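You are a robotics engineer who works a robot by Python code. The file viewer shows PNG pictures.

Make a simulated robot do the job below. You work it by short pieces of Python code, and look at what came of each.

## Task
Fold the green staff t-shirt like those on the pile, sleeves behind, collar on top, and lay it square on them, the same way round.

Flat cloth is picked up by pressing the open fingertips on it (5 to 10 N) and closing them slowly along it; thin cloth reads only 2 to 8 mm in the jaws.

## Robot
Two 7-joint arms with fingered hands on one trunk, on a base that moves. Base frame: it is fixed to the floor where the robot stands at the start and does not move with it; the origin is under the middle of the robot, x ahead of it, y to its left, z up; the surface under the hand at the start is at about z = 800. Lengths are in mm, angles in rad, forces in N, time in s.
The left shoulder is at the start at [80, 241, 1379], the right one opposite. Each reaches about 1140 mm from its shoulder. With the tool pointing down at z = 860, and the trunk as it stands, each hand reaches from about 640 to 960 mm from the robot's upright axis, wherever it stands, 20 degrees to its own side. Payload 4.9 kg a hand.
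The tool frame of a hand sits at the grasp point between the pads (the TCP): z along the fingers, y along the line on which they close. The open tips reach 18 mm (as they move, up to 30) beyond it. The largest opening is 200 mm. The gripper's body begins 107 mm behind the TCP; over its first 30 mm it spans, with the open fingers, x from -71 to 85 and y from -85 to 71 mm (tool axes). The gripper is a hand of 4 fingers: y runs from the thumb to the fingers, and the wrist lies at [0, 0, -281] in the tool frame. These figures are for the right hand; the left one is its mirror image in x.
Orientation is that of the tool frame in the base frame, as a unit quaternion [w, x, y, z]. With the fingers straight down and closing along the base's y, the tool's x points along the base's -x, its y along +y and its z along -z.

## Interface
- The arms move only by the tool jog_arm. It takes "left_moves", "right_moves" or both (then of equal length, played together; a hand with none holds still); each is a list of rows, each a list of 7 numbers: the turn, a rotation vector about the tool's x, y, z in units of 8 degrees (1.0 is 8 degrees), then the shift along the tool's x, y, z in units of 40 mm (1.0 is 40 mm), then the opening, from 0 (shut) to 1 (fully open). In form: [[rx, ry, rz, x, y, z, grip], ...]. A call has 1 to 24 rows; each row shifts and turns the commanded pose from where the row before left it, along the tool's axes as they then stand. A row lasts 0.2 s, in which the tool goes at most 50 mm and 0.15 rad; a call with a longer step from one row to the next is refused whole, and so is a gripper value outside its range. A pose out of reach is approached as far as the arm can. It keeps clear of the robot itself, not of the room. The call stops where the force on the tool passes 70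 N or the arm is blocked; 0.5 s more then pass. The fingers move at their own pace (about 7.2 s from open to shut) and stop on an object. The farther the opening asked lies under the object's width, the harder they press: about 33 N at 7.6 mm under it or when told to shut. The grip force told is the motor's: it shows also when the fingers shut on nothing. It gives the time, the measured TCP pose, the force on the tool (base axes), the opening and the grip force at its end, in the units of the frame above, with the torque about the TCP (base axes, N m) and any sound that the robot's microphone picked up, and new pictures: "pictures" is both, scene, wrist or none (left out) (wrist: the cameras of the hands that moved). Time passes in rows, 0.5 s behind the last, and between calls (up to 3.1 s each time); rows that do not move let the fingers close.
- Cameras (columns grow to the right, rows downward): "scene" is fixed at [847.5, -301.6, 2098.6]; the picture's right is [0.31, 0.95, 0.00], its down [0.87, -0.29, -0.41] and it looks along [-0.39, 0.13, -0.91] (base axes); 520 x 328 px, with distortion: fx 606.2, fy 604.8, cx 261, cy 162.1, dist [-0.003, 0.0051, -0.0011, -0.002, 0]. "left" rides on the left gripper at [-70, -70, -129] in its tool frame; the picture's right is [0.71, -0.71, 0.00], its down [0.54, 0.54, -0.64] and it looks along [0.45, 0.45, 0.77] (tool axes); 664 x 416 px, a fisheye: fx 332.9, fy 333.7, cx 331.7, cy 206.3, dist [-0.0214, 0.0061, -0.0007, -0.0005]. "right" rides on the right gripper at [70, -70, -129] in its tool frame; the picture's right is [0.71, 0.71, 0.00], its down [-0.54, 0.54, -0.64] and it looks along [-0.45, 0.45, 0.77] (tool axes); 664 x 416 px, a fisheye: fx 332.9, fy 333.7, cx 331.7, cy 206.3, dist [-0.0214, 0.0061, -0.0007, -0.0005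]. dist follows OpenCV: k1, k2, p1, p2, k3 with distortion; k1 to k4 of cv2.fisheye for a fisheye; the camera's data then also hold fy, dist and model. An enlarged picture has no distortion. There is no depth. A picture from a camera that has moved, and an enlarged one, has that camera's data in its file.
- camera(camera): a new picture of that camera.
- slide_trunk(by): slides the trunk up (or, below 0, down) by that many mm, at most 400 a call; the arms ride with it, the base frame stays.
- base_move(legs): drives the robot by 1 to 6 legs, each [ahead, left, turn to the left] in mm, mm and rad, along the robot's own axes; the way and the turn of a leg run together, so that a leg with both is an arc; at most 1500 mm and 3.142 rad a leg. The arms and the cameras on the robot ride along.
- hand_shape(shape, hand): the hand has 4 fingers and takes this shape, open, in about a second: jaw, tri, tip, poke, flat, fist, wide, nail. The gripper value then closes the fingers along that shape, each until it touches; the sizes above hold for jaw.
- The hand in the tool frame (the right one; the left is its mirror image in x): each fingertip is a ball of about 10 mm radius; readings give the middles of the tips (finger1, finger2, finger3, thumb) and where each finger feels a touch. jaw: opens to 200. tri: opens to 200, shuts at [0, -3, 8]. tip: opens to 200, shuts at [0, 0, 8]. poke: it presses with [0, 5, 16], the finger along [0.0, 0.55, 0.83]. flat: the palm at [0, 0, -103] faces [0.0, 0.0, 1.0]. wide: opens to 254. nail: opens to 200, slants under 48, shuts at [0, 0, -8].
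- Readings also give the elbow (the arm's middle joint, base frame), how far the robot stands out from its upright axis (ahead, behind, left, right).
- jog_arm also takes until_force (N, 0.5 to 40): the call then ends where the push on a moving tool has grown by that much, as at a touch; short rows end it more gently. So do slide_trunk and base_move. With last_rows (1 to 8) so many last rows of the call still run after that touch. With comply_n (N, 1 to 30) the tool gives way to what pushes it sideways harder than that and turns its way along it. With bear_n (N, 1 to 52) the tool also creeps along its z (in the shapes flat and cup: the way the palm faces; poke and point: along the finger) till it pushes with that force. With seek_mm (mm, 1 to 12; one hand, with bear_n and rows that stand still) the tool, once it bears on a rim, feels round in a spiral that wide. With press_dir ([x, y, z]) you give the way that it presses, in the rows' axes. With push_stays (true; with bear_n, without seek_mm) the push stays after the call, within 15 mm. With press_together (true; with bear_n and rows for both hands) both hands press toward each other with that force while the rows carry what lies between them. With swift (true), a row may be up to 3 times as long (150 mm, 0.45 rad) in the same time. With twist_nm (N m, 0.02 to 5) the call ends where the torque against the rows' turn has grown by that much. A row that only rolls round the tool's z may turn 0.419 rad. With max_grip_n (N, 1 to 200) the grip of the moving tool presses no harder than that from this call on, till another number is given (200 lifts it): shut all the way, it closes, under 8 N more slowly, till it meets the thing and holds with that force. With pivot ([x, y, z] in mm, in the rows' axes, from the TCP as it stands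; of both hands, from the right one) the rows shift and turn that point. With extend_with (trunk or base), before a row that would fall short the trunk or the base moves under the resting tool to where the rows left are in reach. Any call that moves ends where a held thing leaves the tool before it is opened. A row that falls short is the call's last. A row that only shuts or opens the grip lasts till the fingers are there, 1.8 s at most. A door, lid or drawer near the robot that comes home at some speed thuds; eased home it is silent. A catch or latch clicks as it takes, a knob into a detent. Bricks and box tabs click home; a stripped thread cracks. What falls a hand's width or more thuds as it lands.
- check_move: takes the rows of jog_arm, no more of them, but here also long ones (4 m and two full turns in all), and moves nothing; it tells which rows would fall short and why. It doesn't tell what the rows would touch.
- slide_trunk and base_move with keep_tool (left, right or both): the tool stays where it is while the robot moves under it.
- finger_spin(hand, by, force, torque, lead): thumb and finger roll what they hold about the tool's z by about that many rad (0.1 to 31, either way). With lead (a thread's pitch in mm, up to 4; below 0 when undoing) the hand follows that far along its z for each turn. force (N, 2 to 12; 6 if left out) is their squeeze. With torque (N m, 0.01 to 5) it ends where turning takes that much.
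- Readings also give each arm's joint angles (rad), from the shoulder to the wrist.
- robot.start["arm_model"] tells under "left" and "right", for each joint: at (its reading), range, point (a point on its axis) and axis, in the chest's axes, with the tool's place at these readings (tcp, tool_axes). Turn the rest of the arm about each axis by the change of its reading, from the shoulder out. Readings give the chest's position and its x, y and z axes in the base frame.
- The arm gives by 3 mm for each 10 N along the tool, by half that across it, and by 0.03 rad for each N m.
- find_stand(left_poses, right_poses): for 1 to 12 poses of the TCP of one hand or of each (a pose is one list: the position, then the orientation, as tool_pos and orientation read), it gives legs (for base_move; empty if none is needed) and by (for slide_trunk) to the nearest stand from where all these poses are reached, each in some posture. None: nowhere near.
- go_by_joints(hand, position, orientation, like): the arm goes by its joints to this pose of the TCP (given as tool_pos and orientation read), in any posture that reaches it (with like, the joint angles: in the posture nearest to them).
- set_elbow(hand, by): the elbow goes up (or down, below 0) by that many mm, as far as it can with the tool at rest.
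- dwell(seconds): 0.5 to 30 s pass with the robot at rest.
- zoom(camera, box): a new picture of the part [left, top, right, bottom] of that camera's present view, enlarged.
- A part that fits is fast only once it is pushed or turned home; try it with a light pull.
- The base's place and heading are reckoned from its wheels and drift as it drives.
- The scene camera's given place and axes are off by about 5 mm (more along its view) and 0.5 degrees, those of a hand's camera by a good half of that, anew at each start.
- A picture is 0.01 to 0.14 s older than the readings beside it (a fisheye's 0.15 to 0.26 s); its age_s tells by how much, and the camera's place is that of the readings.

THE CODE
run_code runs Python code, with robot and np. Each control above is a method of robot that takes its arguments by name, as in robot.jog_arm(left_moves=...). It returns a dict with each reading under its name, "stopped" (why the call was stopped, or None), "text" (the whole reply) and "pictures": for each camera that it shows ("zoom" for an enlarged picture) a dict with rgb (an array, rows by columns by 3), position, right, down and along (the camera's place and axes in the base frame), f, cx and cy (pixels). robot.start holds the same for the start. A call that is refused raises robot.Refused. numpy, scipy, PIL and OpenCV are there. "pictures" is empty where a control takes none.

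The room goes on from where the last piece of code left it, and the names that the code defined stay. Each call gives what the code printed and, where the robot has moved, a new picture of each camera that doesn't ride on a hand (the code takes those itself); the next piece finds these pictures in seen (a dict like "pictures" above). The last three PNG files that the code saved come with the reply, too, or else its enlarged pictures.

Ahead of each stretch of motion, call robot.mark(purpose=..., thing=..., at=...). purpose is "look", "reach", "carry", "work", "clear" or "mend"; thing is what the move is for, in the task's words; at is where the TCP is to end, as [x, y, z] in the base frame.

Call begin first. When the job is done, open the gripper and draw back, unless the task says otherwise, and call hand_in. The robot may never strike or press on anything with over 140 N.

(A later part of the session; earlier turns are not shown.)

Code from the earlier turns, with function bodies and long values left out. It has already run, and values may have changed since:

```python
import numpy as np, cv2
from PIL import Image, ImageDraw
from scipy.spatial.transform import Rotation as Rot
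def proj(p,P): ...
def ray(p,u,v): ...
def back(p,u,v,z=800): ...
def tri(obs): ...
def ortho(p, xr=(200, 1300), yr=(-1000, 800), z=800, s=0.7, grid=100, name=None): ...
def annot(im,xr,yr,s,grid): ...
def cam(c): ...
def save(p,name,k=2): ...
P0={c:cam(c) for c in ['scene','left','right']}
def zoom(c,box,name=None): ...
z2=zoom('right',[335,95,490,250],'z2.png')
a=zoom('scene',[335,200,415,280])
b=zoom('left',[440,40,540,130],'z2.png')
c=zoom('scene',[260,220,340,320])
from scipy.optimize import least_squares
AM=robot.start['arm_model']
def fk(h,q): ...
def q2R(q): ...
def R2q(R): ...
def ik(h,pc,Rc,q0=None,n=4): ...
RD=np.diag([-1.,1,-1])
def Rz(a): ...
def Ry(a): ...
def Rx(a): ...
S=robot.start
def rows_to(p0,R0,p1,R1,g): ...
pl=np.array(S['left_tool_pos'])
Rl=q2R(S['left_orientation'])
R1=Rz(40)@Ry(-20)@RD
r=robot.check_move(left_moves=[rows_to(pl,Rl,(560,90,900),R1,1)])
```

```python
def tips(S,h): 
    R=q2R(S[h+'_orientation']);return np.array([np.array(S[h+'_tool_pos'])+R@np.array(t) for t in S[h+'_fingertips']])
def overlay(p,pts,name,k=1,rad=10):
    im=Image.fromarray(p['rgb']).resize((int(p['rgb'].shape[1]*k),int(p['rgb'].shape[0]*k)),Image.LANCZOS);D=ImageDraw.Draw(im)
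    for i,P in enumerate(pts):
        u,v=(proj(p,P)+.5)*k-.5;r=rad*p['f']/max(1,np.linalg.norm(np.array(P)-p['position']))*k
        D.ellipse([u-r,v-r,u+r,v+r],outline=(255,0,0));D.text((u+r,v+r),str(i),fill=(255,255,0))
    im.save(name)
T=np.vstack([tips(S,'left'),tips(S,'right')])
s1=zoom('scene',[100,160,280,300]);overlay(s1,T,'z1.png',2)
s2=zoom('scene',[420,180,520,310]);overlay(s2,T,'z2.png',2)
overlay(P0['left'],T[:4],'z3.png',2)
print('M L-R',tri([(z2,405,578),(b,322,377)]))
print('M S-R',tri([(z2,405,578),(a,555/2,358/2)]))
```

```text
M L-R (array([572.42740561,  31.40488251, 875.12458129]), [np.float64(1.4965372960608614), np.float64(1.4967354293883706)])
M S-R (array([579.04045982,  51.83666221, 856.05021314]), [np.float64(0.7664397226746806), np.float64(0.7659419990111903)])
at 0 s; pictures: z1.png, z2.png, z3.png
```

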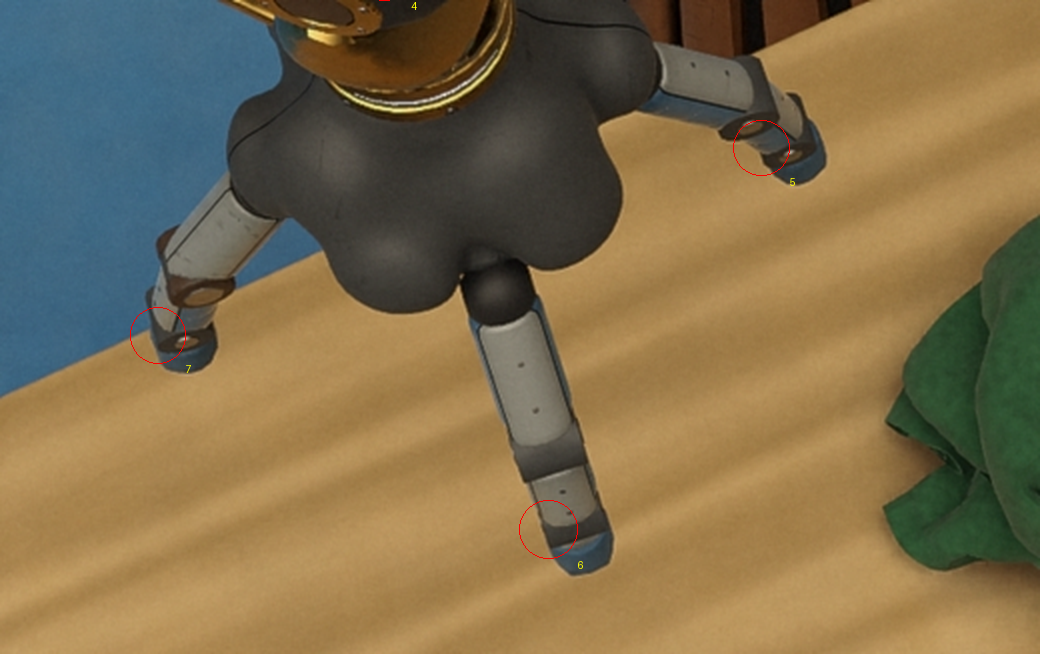

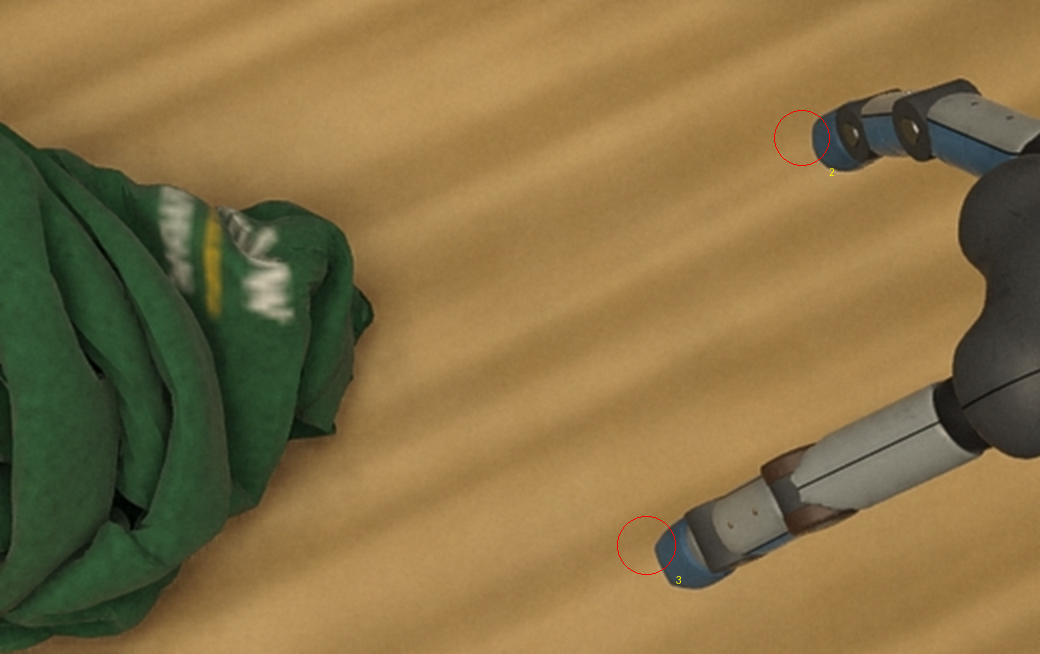

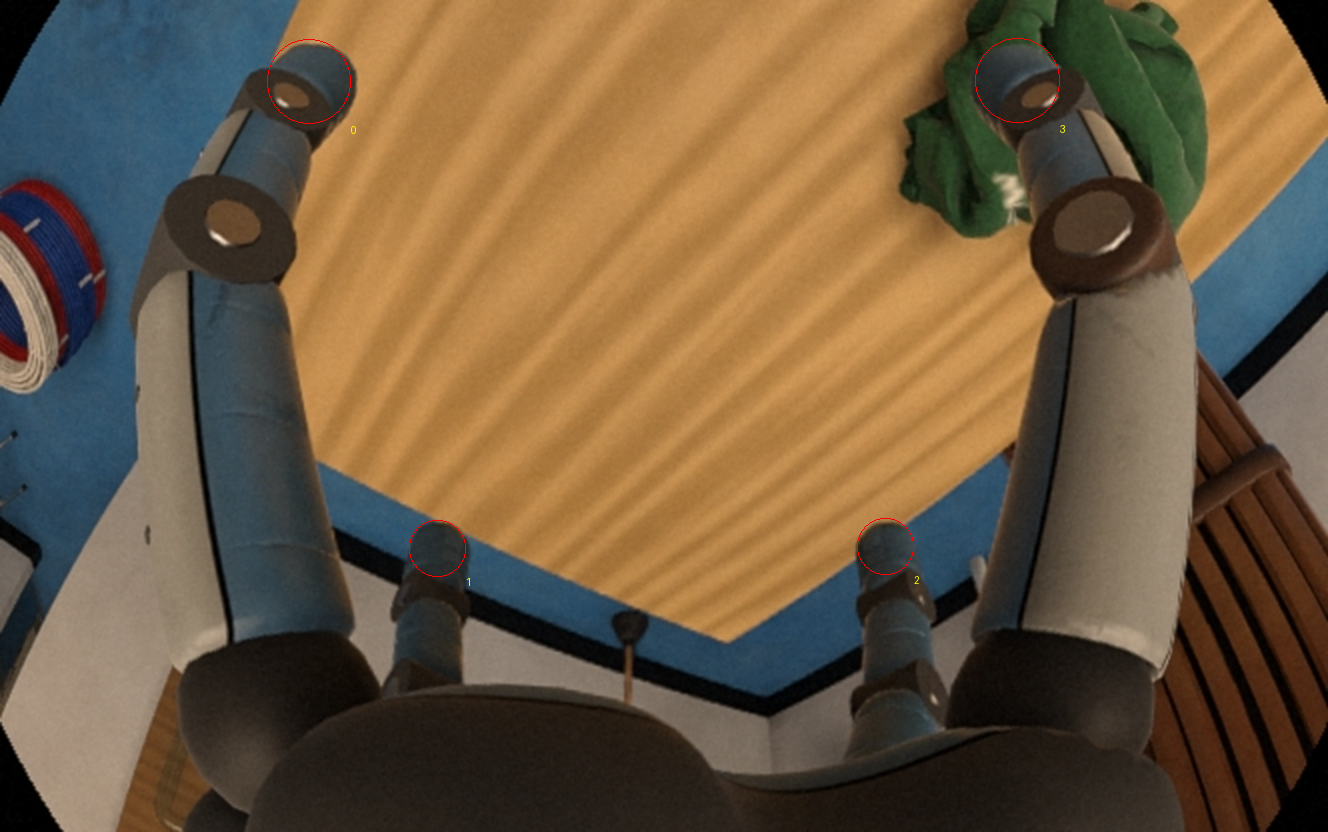

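```python
CAL={c:np.zeros(6) for c in ['scene','left','right']}
def corr(p,x):
    A=np.array([p['right'],p['down'],p['along']]).T
    B=A@Rot.from_rotvec(x[:3]).as_matrix()
    q=dict(p);q['right'],q['down'],q['along']=B.T;q['position']=np.array(p['position'])+A@x[3:];return q
def h2(u,v): return np.array([(u+.5)/2-.5,(v+.5)/2-.5])
obsS=[(s1,T[5],h2(797,154)),(s1,T[6],h2(583,545)),(s1,T[7],h2(187,344)),(s2,T[2],h2(841,143)),(s2,T[3],h2(686,557))]
obsL=[(P0['left'],T[0],h2(314,84)),(P0['left'],T[1],h2(440,551)),(P0['left'],T[2],h2(885,551)),(P0['left'],T[3],h2(1015,84))]
obsR=[(P0['right'],T[6],h2(447,541)),(P0['right'],T[5],h2(900,545)),(P0['right'],T[7],h2(330,57)),(P0['right'],T[4],h2(1033,70))]
print([proj(p,P)*2 for p,P,u in obsR])
obsR=[(P0['right'],T[6],h2(447,541)),(P0['right'],T[5],h2(900,545)),(P0['right'],T[7],h2(330,57)),(P0['right'],T[4],h2(1033,70))]
def fit(obs,sp,sr,spx):
    f=lambda x:np.r_[np.concatenate([(proj(corr(p,x[:6]),P)-u)/spx for p,P,u in obs]),x[:3]/np.radians(sr),x[3:]/sp]
    r=least_squares(f,np.zeros(6),x_scale=[.01]*3+[5]*3);print(np.degrees(r.x[:3]).round(2),r.x[3:].round(1),r.fun.round(1));return r.x
CAL['scene']=fit(obsS,5,.5,2)
CAL['left']=fit(obsL,2.5,.3,1.5)
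CAL['right']=fit(obsR,2.5,.3,1.5)
A_,B_,Z_=corr(a,CAL['scene']),corr(b,CAL['left']),corr(z2,CAL['right'])
print('M L-R',tri([(Z_,405,578),(B_,322,377)]))
print('M S-R',tri([(Z_,405,578),(A_,555/2,358/2)]))
print('M S-L',tri([(A_,555/2,358/2),(B_,322,377)]))
print(tri([(A_,620/2,540/2),(B_,125,255)]))
print(tri([(A_,690/2,350/2),(B_,58,450)]))
print(tri([(A_,628/2,545/2),(B_,88,267)]))
print('ridge',tri([(A_,635/2,215/2),(B_,205,535)]))
```

```text
[array([440.34763086, 548.92620986]), array([886.91695675, 550.73142968]), array([307.08265197,  87.73961551]), array([1011.33604469,   85.21824756])]
[ 0.08 -0.42  0.14] [-3.9 -1.5  2.5] [-1.   0.7 -0.4 -1.2  0.7  0.4  0.2  0.6  0.3 -0.5  0.2 -0.8  0.3 -0.8
 -0.3  0.5]
[ 0.23 -0.04 -0.04] [-0.2  0.1 -1. ] [-0.5  0.4 -0.3 -0.4  0.1 -0.9  0.6  0.4  0.8 -0.1 -0.1 -0.1  0.  -0.4]
[ 0.13  0.04 -0.45] [-4.7  4.6  2.7] [ 0.7 -0.9  0.5 -0.8 -1.4  1.2  0.1  0.4  0.4  0.1 -1.5 -1.9  1.8  1.1]
M L-R (array([575.89728524,  29.80119856, 876.12644965]), [np.float64(0.378823570575529), np.float64(0.3794018138602273)])
M S-R (array([576.31073566,  33.66457697, 873.39697609]), [np.float64(0.6737958938318549), np.float64(0.6731844294297114)])
M S-L (array([578.5081305 ,  31.15201012, 881.51291205]), [np.float64(1.1341026772995821), np.float64(1.1346948182209469)])
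(array([615.75410586,  45.28242639, 822.02532218]), [np.float64(0.2324744198526735), np.float64(0.23558726823292028)])
(array([570.32386758,  88.57137542, 804.15376796]), [np.float64(0.32859136819296214), np.float64(0.33014730225215233)])
(array([613.64288532,  52.26479851, 804.33190635]), [np.float64(0.8017267645598787), np.float64(0.8026621054424654)])
ridge (array([544.02795114,  72.50259104, 857.40786643]), [np.float64(1.3092745871802554), np.float64(1.3096521485876553)])
at 0 s; pictures: none, as the robot has not moved
```

```python
from scipy.interpolate import PchipInterpolator, CubicSpline
from scipy.spatial.transform import RotationSpline, Slerp
ST=dict(robot.start)
GR={'left':1.0,'right':1.0}
def upd(r):
    global ST
    ST.update({k:v for k,v in r.items() if k not in('pictures',)});return r
def pose(h): return np.array(ST[h+'_tool_pos'],float),q2R(ST[h+'_orientation'])
def show(r=None,hs=('left','right')):
    print('t',ST['clock'],'stopped',ST['stopped'],'base',ST['robot x, y, heading'],'chest z',ST['chest position'][2])
    for h in hs:
        p,R=pose(h);print(h,p,'z',R[:,2].round(2),'y',R[:,1].round(2),'F',ST[h+'_contact_force'],'open',ST[h+'_opening'],'gf',ST[h+'_grip_force'],'q',np.round(ST[h+'_joint angles'],2))
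def path(h,wps,start=None):
    # wps: list of (pos,R,grip[,t]); returns a function of s in 0..1 and its 'length' in rows
    p0,R0=pose(h) if start is None else start[:2]
    Ps=[p0];Rs=[R0];Gs=[GR[h] if start is None else start[2]]
    for w in wps:
        Ps.append(Ps[-1] if w[0] is None else np.array(w[0],float));Rs.append(Rs[-1] if w[1] is None else w[1]);Gs.append(Gs[-1] if w[2] is None else w[2])
    d=[max(np.linalg.norm(Ps[i+1]-Ps[i])/45,Rot.from_matrix(Rs[i].T@Rs[i+1]).magnitude()/0.135,1e-3) for i in range(len(wps))]
    t=np.r_[0,np.cumsum(d)]/sum(d)
    if len(wps[0])>3: t=np.r_[0,[w[3] for w in wps]]
    fp=PchipInterpolator(t,np.array(Ps));fr=Slerp(t,Rot.from_matrix(np.array(Rs)))
    def f(s):
        s=min(max(s,0),1);i=min(np.searchsorted(t,s,side='left'),len(t)-1)
        return fp(s),fr(s).as_matrix(),Gs[max(i,1)]
    return f
def ease(n,a=0.18):
    x=(np.arange(n)+.5)/n;w=np.minimum(1,np.minimum(x,1-x)/a*0.75+0.25);return np.cumsum(w)/w.sum()
def mkrows(fs,v=48,w=0.145,n=None,eased=True):
    N=n or 1
    while True:
        ss=ease(N) if eased else (np.arange(N)+1)/N;out={};ok=True
        for h,f in fs.items():
            p,R=pose(h);rows=[]
            for s in ss:
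                p1,R1,g=f(s);rows.append([float(x) for x in rows_to(p,R,p1,R1,g)]);p,R=p1,R1
            A=np.array(rows)
            if np.linalg.norm(A[:,3:6],axis=1).max()*40>v or np.linalg.norm(A[:,:3],axis=1).max()*np.radians(8)>w: ok=False
            out[h]=rows
        if ok: return out
        N+=1
        if N>400: raise Exception('too long')
def chk(rows):
    # merges rows so that the whole way fits one check
    N=len(next(iter(rows.values())));k=int(np.ceil(N/24));m={}
    for h,rs in rows.items():
        o=[]
        for i in range(0,N,k):
            p=np.zeros(3);R=np.eye(3)
            for r in rs[i:i+k]:
                p=p+R@np.array(r[3:6])*40;R=R@Rot.from_rotvec(np.array(r[:3])*np.radians(8)).as_matrix()
            o.append([float(x) for x in rows_to(np.zeros(3),np.eye(3),p,R,r[6])])
        m[h+'_moves']=o
    t=robot.check_move(**m)['text'];return t.startswith('every row'),t
def play(rows,**kw):
    N=len(next(iter(rows.values())));k=int(np.ceil(N/24));c=int(np.ceil(N/k))
    for i in range(0,N,c):
        r=upd(robot.jog_arm(**{h+'_moves':rs[i:i+c] for h,rs in rows.items()},**kw))
        for h,rs in rows.items(): GR[h]=rs[i:i+c][-1][6]
        if r['stopped']: print('STOPPED',r['stopped']);break
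    return r
def move(left=None,right=None,v=48,w=0.145,n=None,dry=False,eased=True,force=False,**kw):
    fs={h:(x if callable(x) else path(h,x)) for h,x in(('left',left),('right',right)) if x is not None}
    rows=mkrows(fs,v,w,n,eased);ok,t=chk(rows)
    if dry or (not ok and not force):
        print('rows',len(next(iter(rows.values()))),'ok' if ok else t.split('\nleft fingertips')[0].split('\nright fingertips')[0]);
        if not dry: raise Exception('not in reach')
        return ok
    return play(rows,**kw)
def cam(c): return corr(robot.camera(camera=c)['pictures'][c],CAL[c])
def zoom(c,box,name=None,k=1):
    p=corr(robot.zoom(camera=c,box=[int(x) for x in box])['pictures']['zoom'],CAL[c])
    if name: save(p,name,k)
    return p
Rg=Rz(-22)@RD
robot.mark(purpose='reach',thing='green staff t-shirt (collar)',at=[587,72,815])
r=upd(robot.hand_shape(shape='tip',hand='left'));print(r['text'])
move(left=[((610,100,990),Rg,0.28),((589,76,925),Rg,0.28)],n=22);show()
print(ST['left_fingertips'])
L1=cam('left');save(L1,'l.png')
```

```text
clock: 0.9
left_tool_pos: [741.7, 166.4, 1130.2]
left_orientation: [-0.001, 0.0, 1.0, 0.001]
left_contact_force: [-0.5, -0.2, -0.2]
left_moment: [0.04, -0.01, 0.04]
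left_opening: 200.2
left_grip_force: 0.1
left_shape: tip
left_fingertips: [[-141.3, 0.3, -7.8], [-0.2, 110.6, 7.8], [139.4, -0.2, -8.8], [-0.1, -110.3, 7.7]]
left_joint angles: [0.641, 1.518, -1.438, 1.592, 1.518, -1.705, 2.517]
left_elbow: [463.0, 475.0, 1361.0]
right_tool_pos: [489.6, -326.8, 1164.9]
right_orientation: [-0.001, 0.0, 1.0, 0.001]
right_contact_force: [-1.4, 0.3, -0.1]
right_moment: [0.0, -0.31, -0.11]
right_opening: 199.8
right_grip_force: 0.0
right_shape: jaw
right_fingertips: [[109.1, -1.1, 8.0], [0.1, 109.6, 7.9], [-108.8, -0.2, 8.3], [-0.4, -110.4, 8.2]]
right_joint angles: [1.286, 1.564, -1.379, 2.327, 1.696, -1.714, -0.522]
right_elbow: [244.0, -659.0, 1383.0]
trunk travel left (down, up): [-396.0, 444.0]
robot x, y, heading: [2.5, 0.2, -0.005]
stands out: [900.0, 300.0, 560.0, 740.0]
chest position: [6.2, -1.2, 1378.5]
chest axes: [[1.0, 0.0001, -0.0045], [0.0, 1.0, 0.0009], [0.0045, -0.0009, 1.0]]
t 6.5 stopped None base [2.5, 0.2, -0.005] chest z 1378.7
left [588.6  76.  925. ] z [-0.   -0.01 -1.  ] y [ 0.38  0.93 -0.01] F [-0.4, 0.8, -0.2] open 57.4 gf 0.2 q [ 0.65  1.27 -1.74  1.94  1.23 -1.52  2.5 ]
right [ 489.3 -326.5 1164.9] z [-0.  0. -1.] y [0. 1. 0.] F [-0.3, -0.1, -0.9] open 199.8 gf 0.0 q [ 1.28  1.56 -1.38  2.33  1.7  -1.71 -0.52]
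[[-143.7, -0.5, -11.1], [-0.4, 37.9, 8.7], [143.8, -0.4, -10.2], [-1.0, -38.4, 7.8]]
at 7 s; pictures: scene, l.png
```

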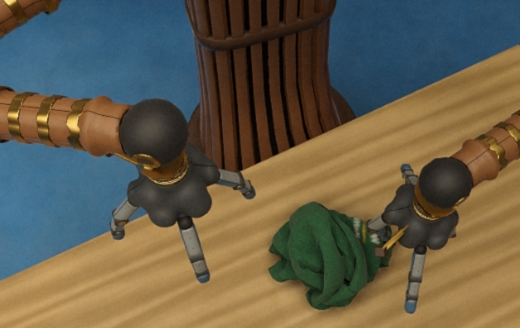

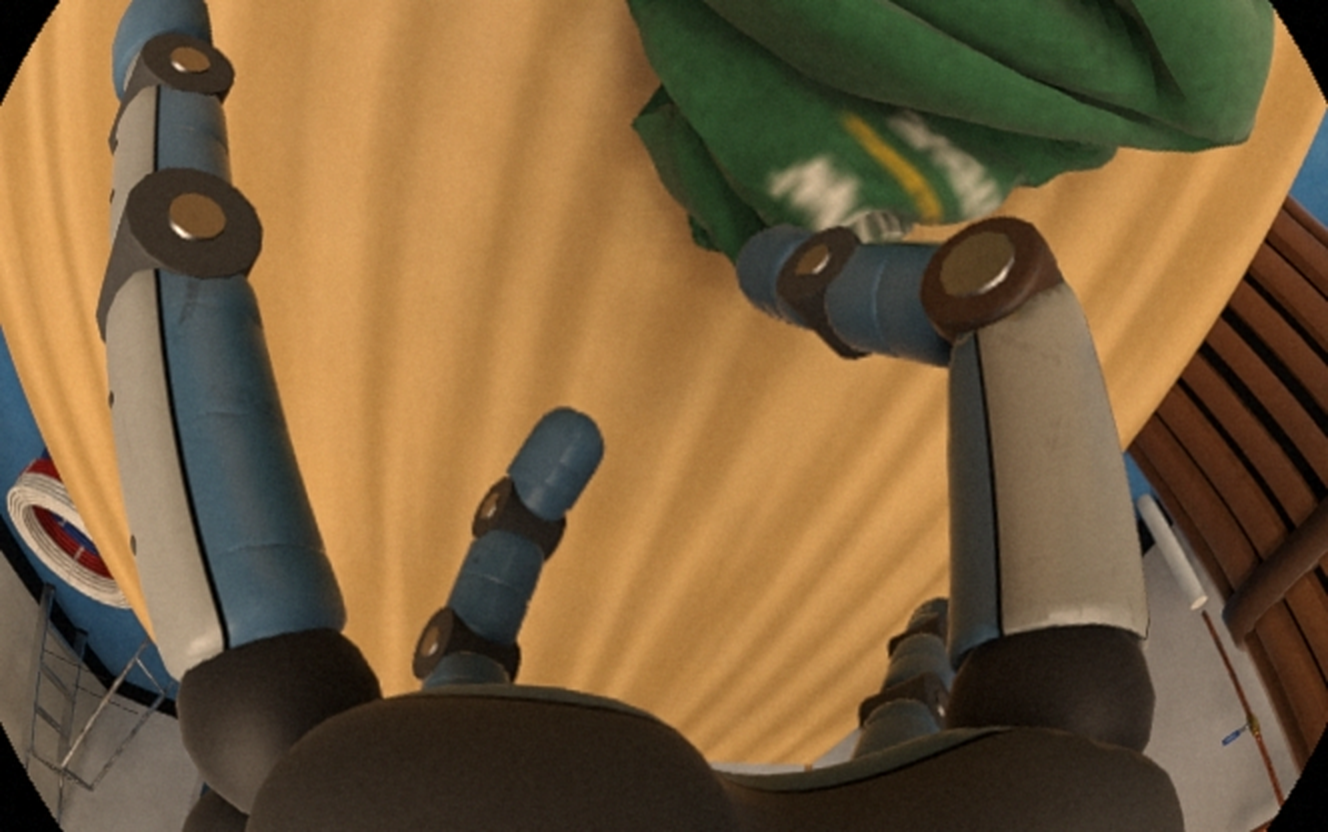

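```python
move(left=[((587,82,865),Rg,0.28)],v=30)
r=move(left=[((586,81,808),Rg,0.28)],v=5,eased=False,until_force=6);show(hs=['left']);print(r['text'][-600:])
L1=cam('left');save(L1,'l.png')
zoom('right',[380,150,500,270],'z1.png');
```

```text
STOPPED stopped in row 11 (left hand): the force on the tool changed by as much as was asked; the commanded pose now lies on the row's line, as far along as the tool got
t 10.2 stopped stopped in row 11 (left hand): the force on the tool changed by as much as was asked; the commanded pose now lies on the row's line, as far along as the tool got base [2.5, 0.2, -0.005] chest z 1377.8
left [587.6  82.9 825.6] z [ 0. -0. -1.] y [ 0.37  0.93 -0.  ] F [-1.0, 2.2, 4.9] open 56.6 gf 0.1 q [ 0.66  1.17 -1.86  1.83  1.1  -1.41  2.45]
0.4, -110.4, 8.2]]
right_joint angles: [1.285, 1.564, -1.379, 2.325, 1.698, -1.714, -0.522]
right_elbow: [246.0, -658.0, 1383.0]
left joints allow a turn about the tool's z of: [5.585, -1.222]
trunk travel left (down, up): [-396.0, 444.0]
robot x, y, heading: [2.5, 0.2, -0.005]
stands out: [740.0, 300.0, 530.0, 740.0]
chest position: [5.5, -1.3, 1377.8]
chest axes: [[1.0, 0.0002, -0.004], [-0.0002, 1.0, 0.0009], [0.004, -0.0009, 1.0]]
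stopped in row 11 (left hand): the force on the tool changed by as much as was asked; the commanded pose now lies on the row's line, as far along as the tool got
at 10 s; pictures: scene, l.png, z1.png
```

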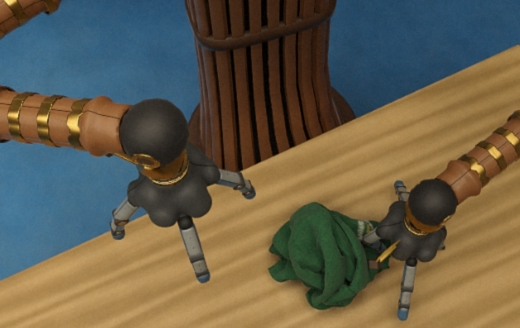

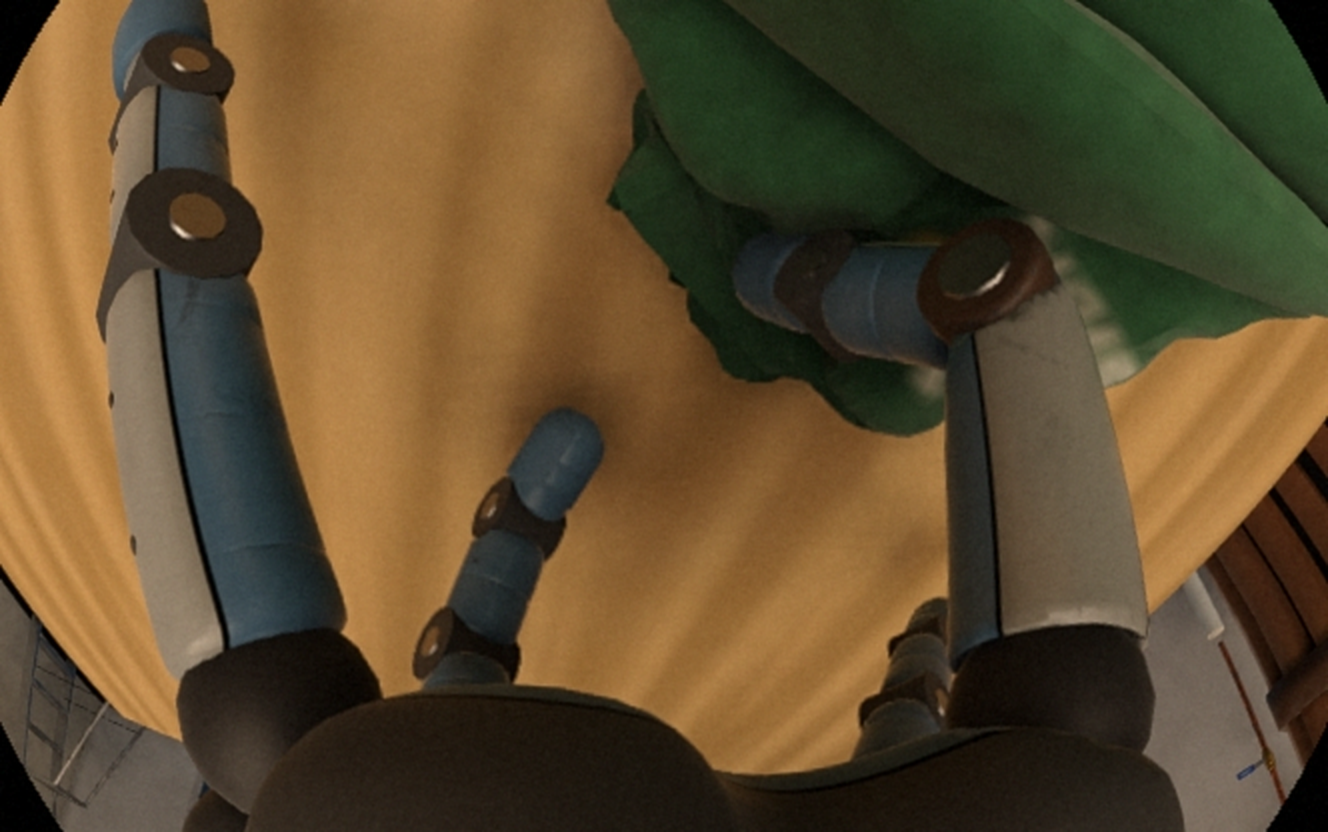

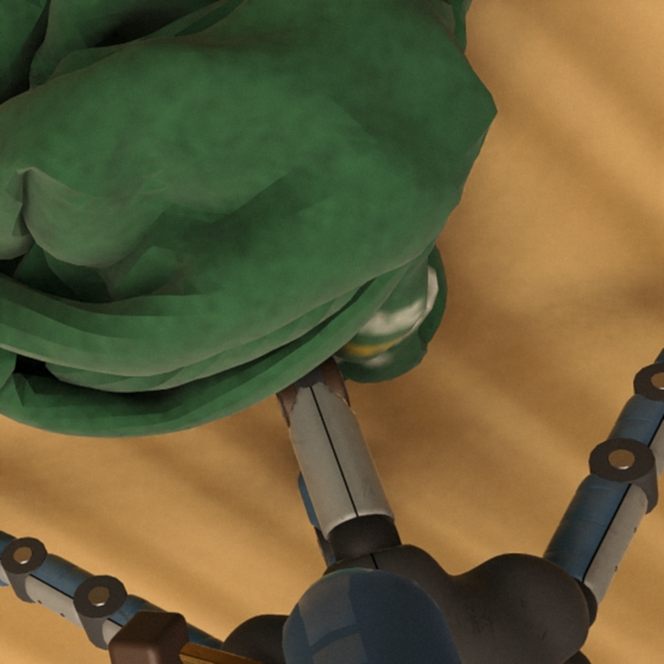

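```python
def pinch(hs,bear=6,step=0.03,tail=3):
    g0=max(GR[h] for h in hs);n=int(np.ceil(g0/step))
    rows={h:[[0,0,0,0,0,0,float(max(0,GR[h]*(1-(i+1)/n)))] for i in range(n)]+[[0,0,0,0,0,0,0.]]*tail for h in hs}
    return play(rows,bear_n=bear) if bear else play(rows)
r=pinch(['left']);show(hs=['left']);print(r['text'][:900])
L1=cam('left');save(L1,'l.png')
```

```text
t 15.7 stopped None base [2.5, 0.2, -0.005] chest z 1377.9
left [586.1  81.  819.6] z [ 0.  0. -1.] y [0.38 0.93 0.  ] F [-0.7, -0.5, 5.8] open 15.5 gf 32.2 q [ 0.66  1.16 -1.87  1.82  1.09 -1.41  2.45]
clock: 15.7
left_tool_pos: [586.1, 81.0, 819.6]
left_orientation: [0.002, 0.192, 0.981, 0.001]
left_contact_force: [-0.7, -0.5, 5.8]
left_mean force: [-0.52, -0.3, 4.32]
left_moment: [-0.17, 0.08, 0.07]
left_opening: 15.5
left_grip_force: 32.2
left_shape: tip
left_fingertips: [[-116.4, -0.3, 5.5], [0.2, 4.2, 0.2], [116.8, 0.1, 6.6], [0.3, -8.0, 3.0]]
left_joint angles: [0.658, 1.159, -1.869, 1.82, 1.086, -1.407, 2.454]
left_elbow: [425.0, 457.0, 1188.0]
right_tool_pos: [489.2, -326.6, 1164.9]
right_orientation: [-0.001, 0.0, 1.0, 0.001]
right_contact_force: [-1.0, -1.6, -0.6]
right_mean force: [-1.01, -1.61, -0.59]
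right_moment: [0.46, -0.23, 0.0]
right_opening: 199.8
right_grip_force: 0.0
right_shape: jaw
right_fingertips: [[109.1, -1.1, 8.0], [0.1, 109.6, 7.9], [-108.8, -0.2, 8.3], [-0.4, -110.4, 8.2]]
right_joint angles: [1.285, 1.564, -1.379, 2.325, 1.698, -1.714, -0.522]
right_elbow
at 16 s; pictures: scene, l.png
```

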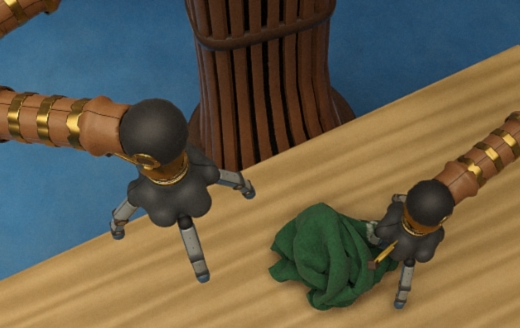

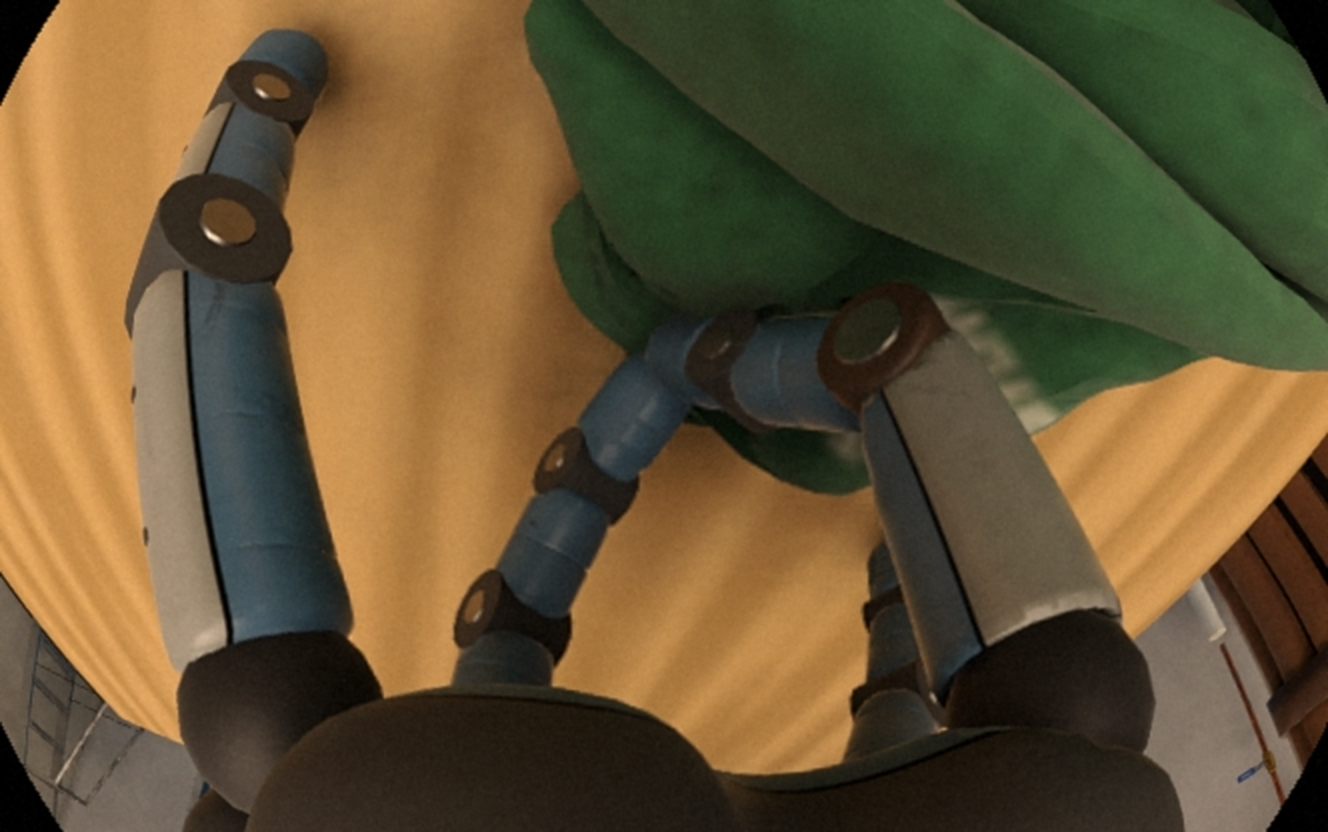

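```python
robot.mark(purpose='carry',thing='green staff t-shirt (lift it to hang out)',at=[620,60,1100])
move(left=[((590,85,900),Rg,0),((620,70,1100),Rg,0)],v=35);show()
save(cam('left'),'l.png');save(cam('right'),'r.png')
```

```text
STOPPED stopped in row 4 (left hand): the held thing left the tool; the commanded pose is now the measured one
t 16.8 stopped stopped in row 4 (left hand): the held thing left the tool; the commanded pose is now the measured one base [2.5, 0.2, -0.005] chest z 1378.5
left [591.6  86.4 911.7] z [ 0.01  0.   -1.  ] y [0.37 0.93 0.  ] F [0.6, 0.3, -0.6] open 6.3 gf 0.0 q [ 0.67  1.25 -1.76  1.93  1.2  -1.51  2.49]
right [ 489.2 -326.7 1164.9] z [-0.  0. -1.] y [0. 1. 0.] F [-0.8, -2.7, -1.1] open 199.8 gf 0.1 q [ 1.28  1.56 -1.38  2.33  1.7  -1.71 -0.52]
at 17 s; pictures: scene, l.png, r.png
```

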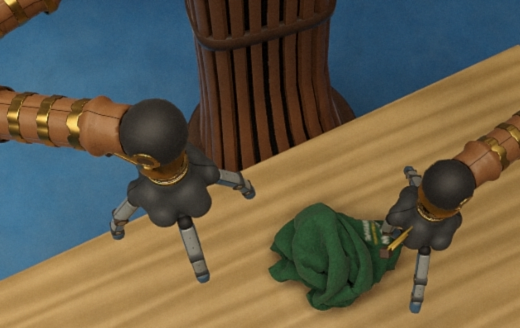

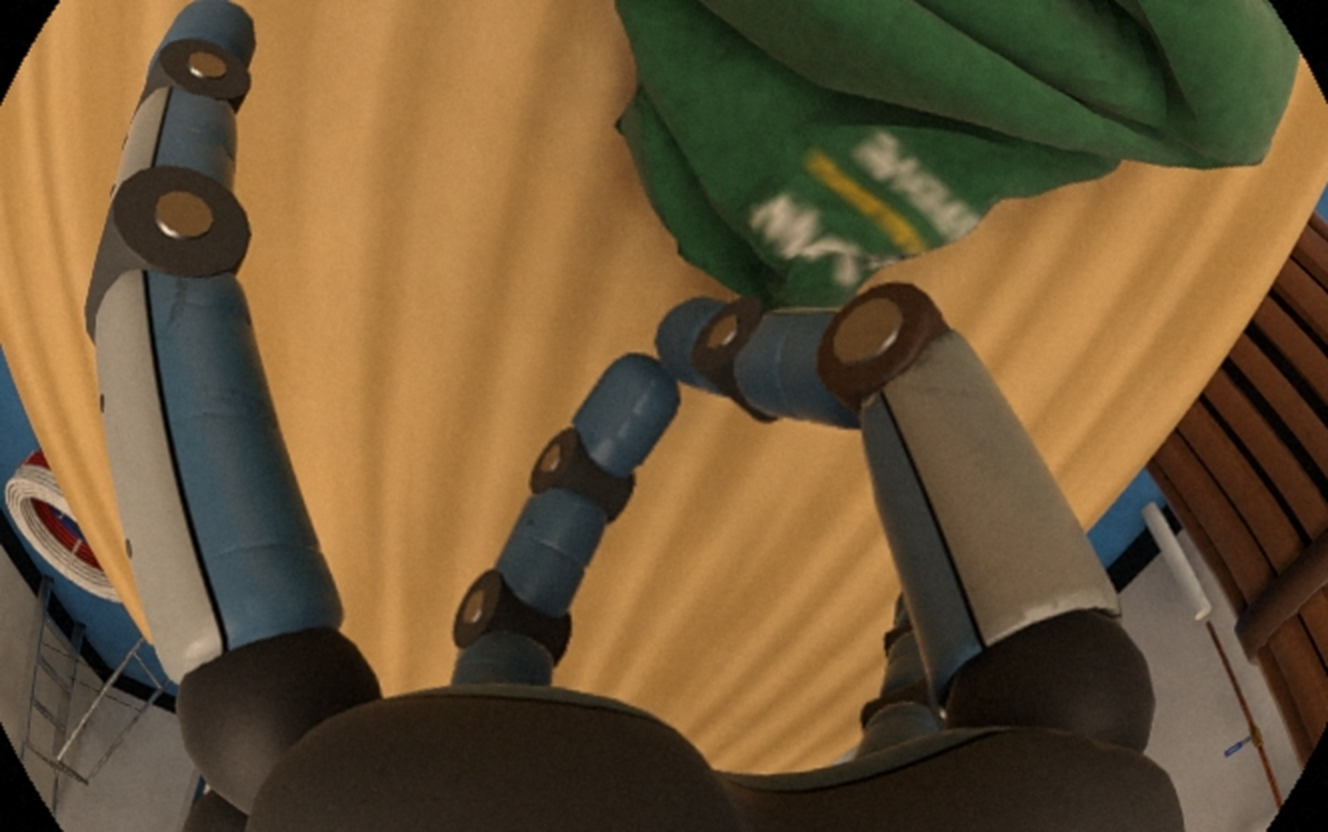

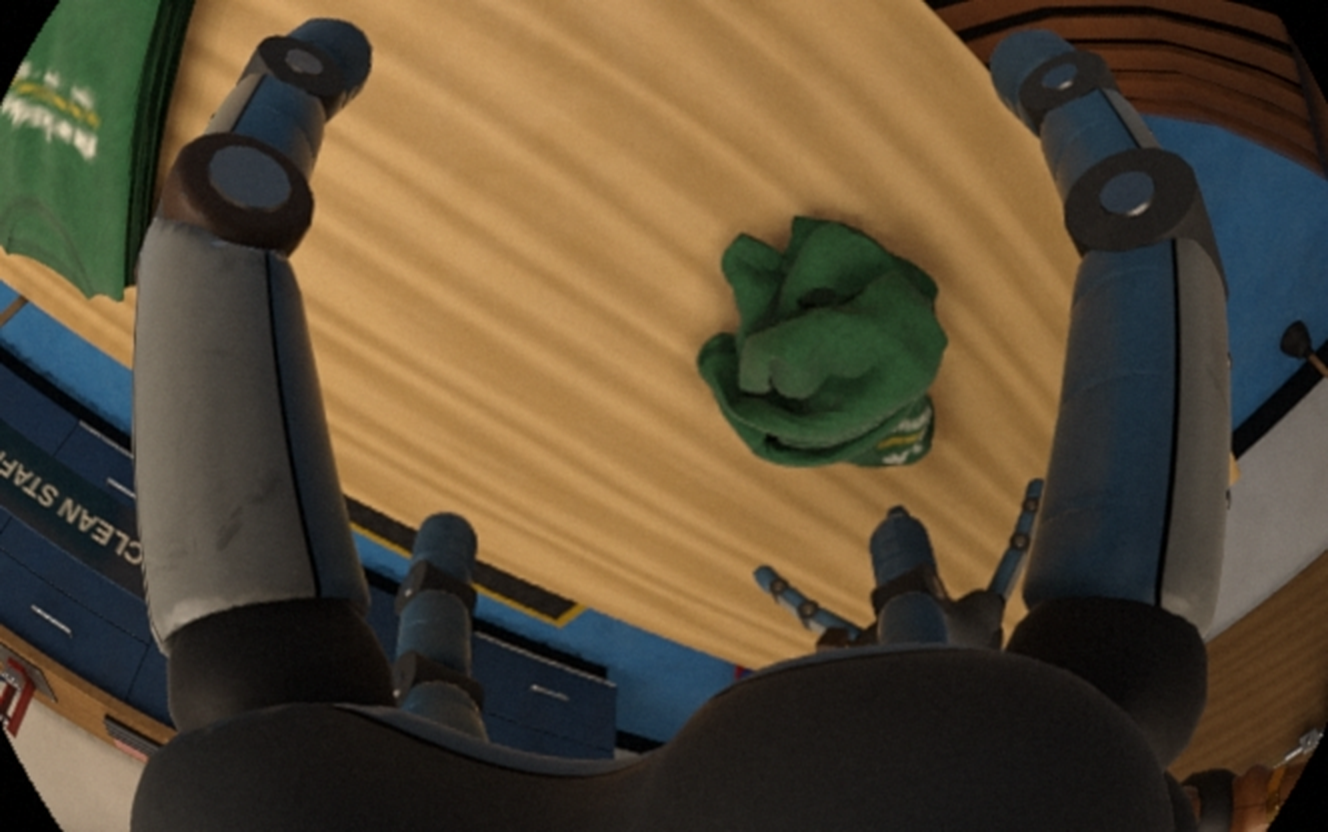

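```python
print(ST['text'])
zoom('left',[280,0,520,200],'z1.png');zoom('scene',[320,190,420,290],'z2.png',2);zoom('right',[400,170,490,260],'z3.png');
```

```text
clock: 16.8
left_tool_pos: [591.6, 86.4, 911.7]
left_orientation: [0.003, 0.187, 0.982, 0.001]
left_contact_force: [0.6, 0.3, -0.6]
left_moment: [-0.1, 0.15, 0.12]
left_opening: 6.3
left_grip_force: 0.0
left_shape: tip
left_fingertips: [[-142.8, -0.7, -10.4], [-0.2, 12.2, 8.3], [144.4, 0.5, -11.0], [-0.2, -12.3, 7.6]]
left_joint angles: [0.674, 1.253, -1.756, 1.929, 1.199, -1.513, 2.489]
left_elbow: [436.0, 473.0, 1232.0]
right_tool_pos: [489.2, -326.7, 1164.9]
right_orientation: [-0.001, 0.0, 1.0, 0.001]
right_contact_force: [-0.8, -2.7, -1.1]
right_moment: [0.62, -0.17, 0.03]
right_opening: 199.8
right_grip_force: 0.1
right_shape: jaw
right_fingertips: [[109.1, -1.1, 8.0], [0.1, 109.6, 7.9], [-108.8, -0.2, 8.3], [-0.4, -110.4, 8.2]]
right_joint angles: [1.285, 1.564, -1.379, 2.325, 1.696, -1.714, -0.522]
right_elbow: [245.0, -659.0, 1383.0]
left joints allow a turn about the tool's z of: [5.585, -0.873]
trunk travel left (down, up): [-396.0, 444.0]
robot x, y, heading: [2.5, 0.2, -0.005]
stands out: [740.0, 300.0, 540.0, 740.0]
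chest position: [5.3, -1.6, 1378.5]
chest axes: [[1.0, 0.0001, -0.0039], [-0.0001, 1.0, 0.0011], [0.0039, -0.0011, 1.0]]
stopped in row 4 (left hand): the held thing left the tool; the commanded pose is now the measured one
at 17 s; pictures: z1.png, z2.png, z3.png
```

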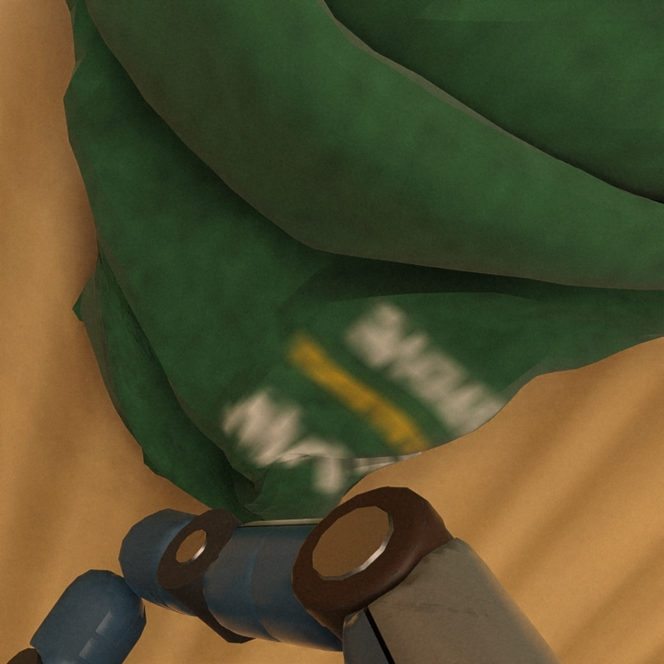

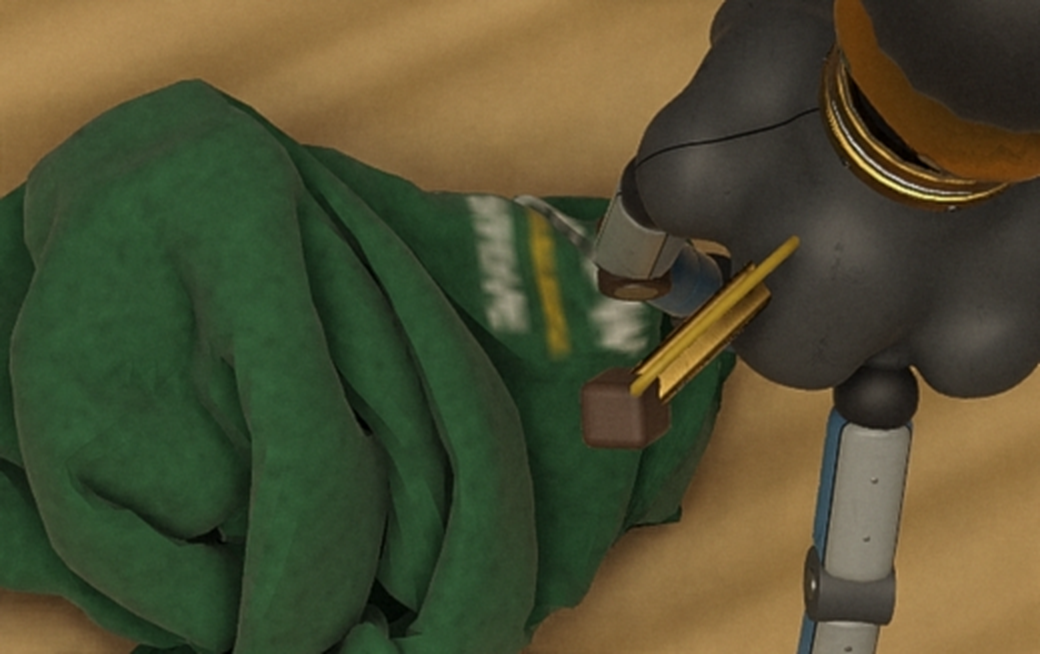

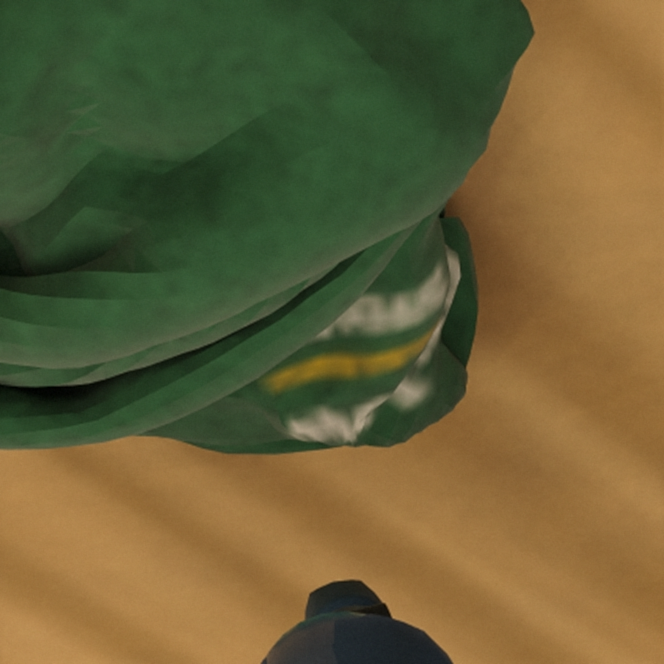

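```python
robot.mark(purpose='mend',thing='green staff t-shirt (grip the collar anew)',at=[566,55,822])
GR['left']=0.03
move(left=[((580,80,960),Rz(-33)@RD,0.03)],v=30)
upd(robot.hand_shape(shape='jaw',hand='left'));GR['left']=1
Rg=Rz(-45)@RD
move(left=[((567,57,935),Rg,0.43)],n=16)
move(left=[((566,55,850),Rg,0.43)],v=25)
r=move(left=[((566,55,812),Rg,0.43)],v=5,eased=False,until_force=7);show(hs=['left']);print(ST['left_fingertips'])
save(cam('left'),'l.png')
```

```text
STOPPED stopped in row 6 (left hand): the force on the tool changed by as much as was asked; the commanded pose now lies on the row's line, as far along as the tool got
t 25.4 stopped stopped in row 6 (left hand): the force on the tool changed by as much as was asked; the commanded pose now lies on the row's line, as far along as the tool got base [2.5, 0.2, -0.005] chest z 1378.4
left [567.4  54.  833. ] z [-0.   -0.01 -1.  ] y [ 0.71  0.7  -0.01] F [-0.9, 1.0, 4.8] open 85.1 gf 0.1 q [ 0.61  1.19 -1.88  1.86  1.11 -1.4   2.13]
[[-52.9, 0.2, 9.0], [0.1, 53.1, 7.7], [51.7, 0.0, 8.5], [0.3, -51.9, 8.3]]
at 26 s; pictures: scene, l.png
```

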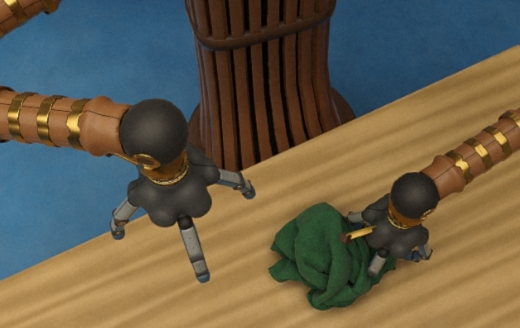

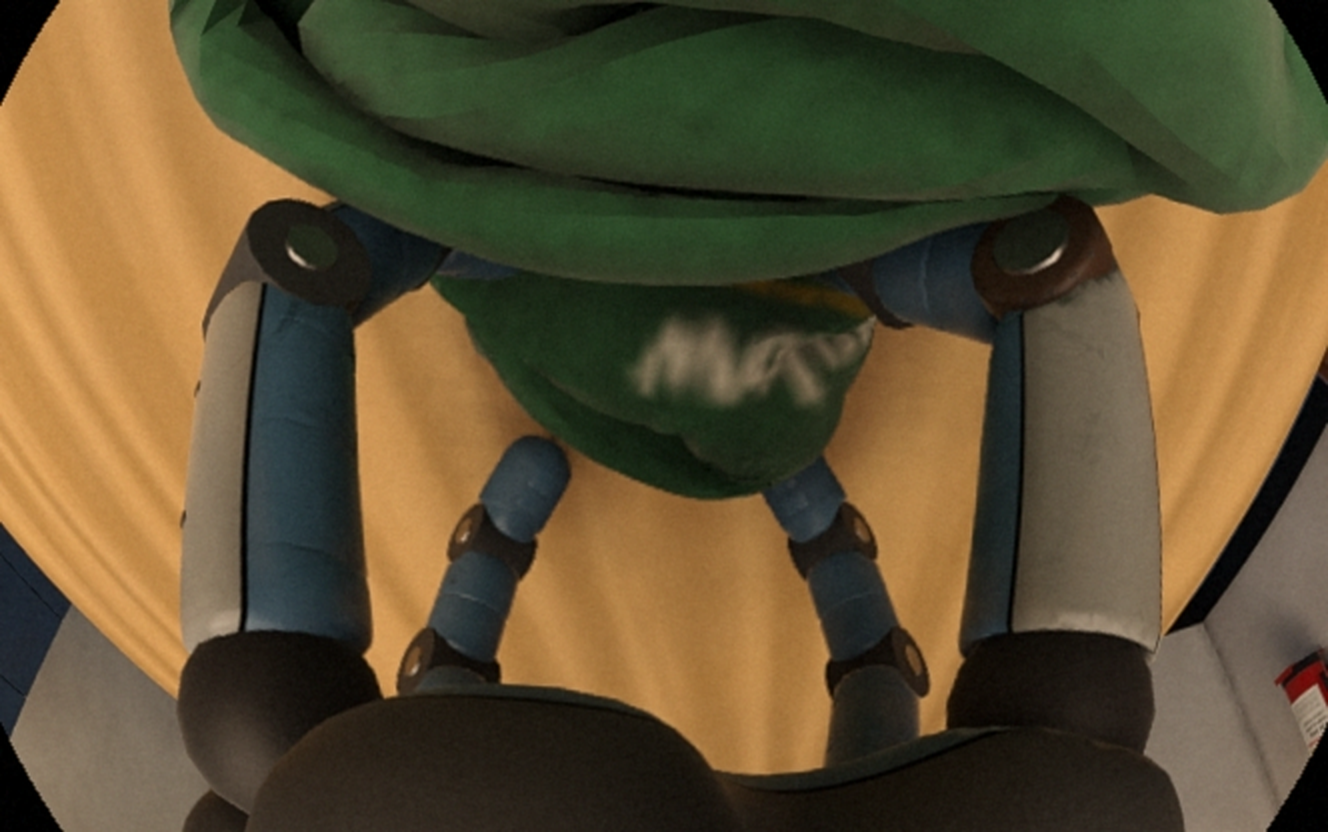

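```python
r=pinch(['left'],bear=6);show(hs=['left']);print(ST['left_fingertips']);print(r['text'][-300:])
save(cam('left'),'l.png')
```

```text
t 34.0 stopped None base [2.5, 0.2, -0.005] chest z 1378.5
left [566.7  53.6 824.5] z [ 0.   -0.01 -1.  ] y [ 0.71  0.7  -0.  ] F [-1.4, -1.0, 5.9] open 35.5 gf 32.9 q [ 0.61  1.18 -1.88  1.85  1.1  -1.4   2.13]
[[-18.4, 1.5, 3.0], [-1.1, 14.9, 1.5], [15.0, 0.5, 2.2], [-0.1, -19.1, 4.1]]
ints allow a turn about the tool's z of: [5.236, -1.571]
trunk travel left (down, up): [-397.0, 443.0]
robot x, y, heading: [2.5, 0.2, -0.005]
stands out: [640.0, 300.0, 510.0, 740.0]
chest position: [4.9, -1.9, 1378.5]
chest axes: [[1.0, 0.0001, -0.0036], [0.0, 1.0, 0.0014], [0.0036, -0.0014, 1.0]]
at 34 s; pictures: scene, l.png
```

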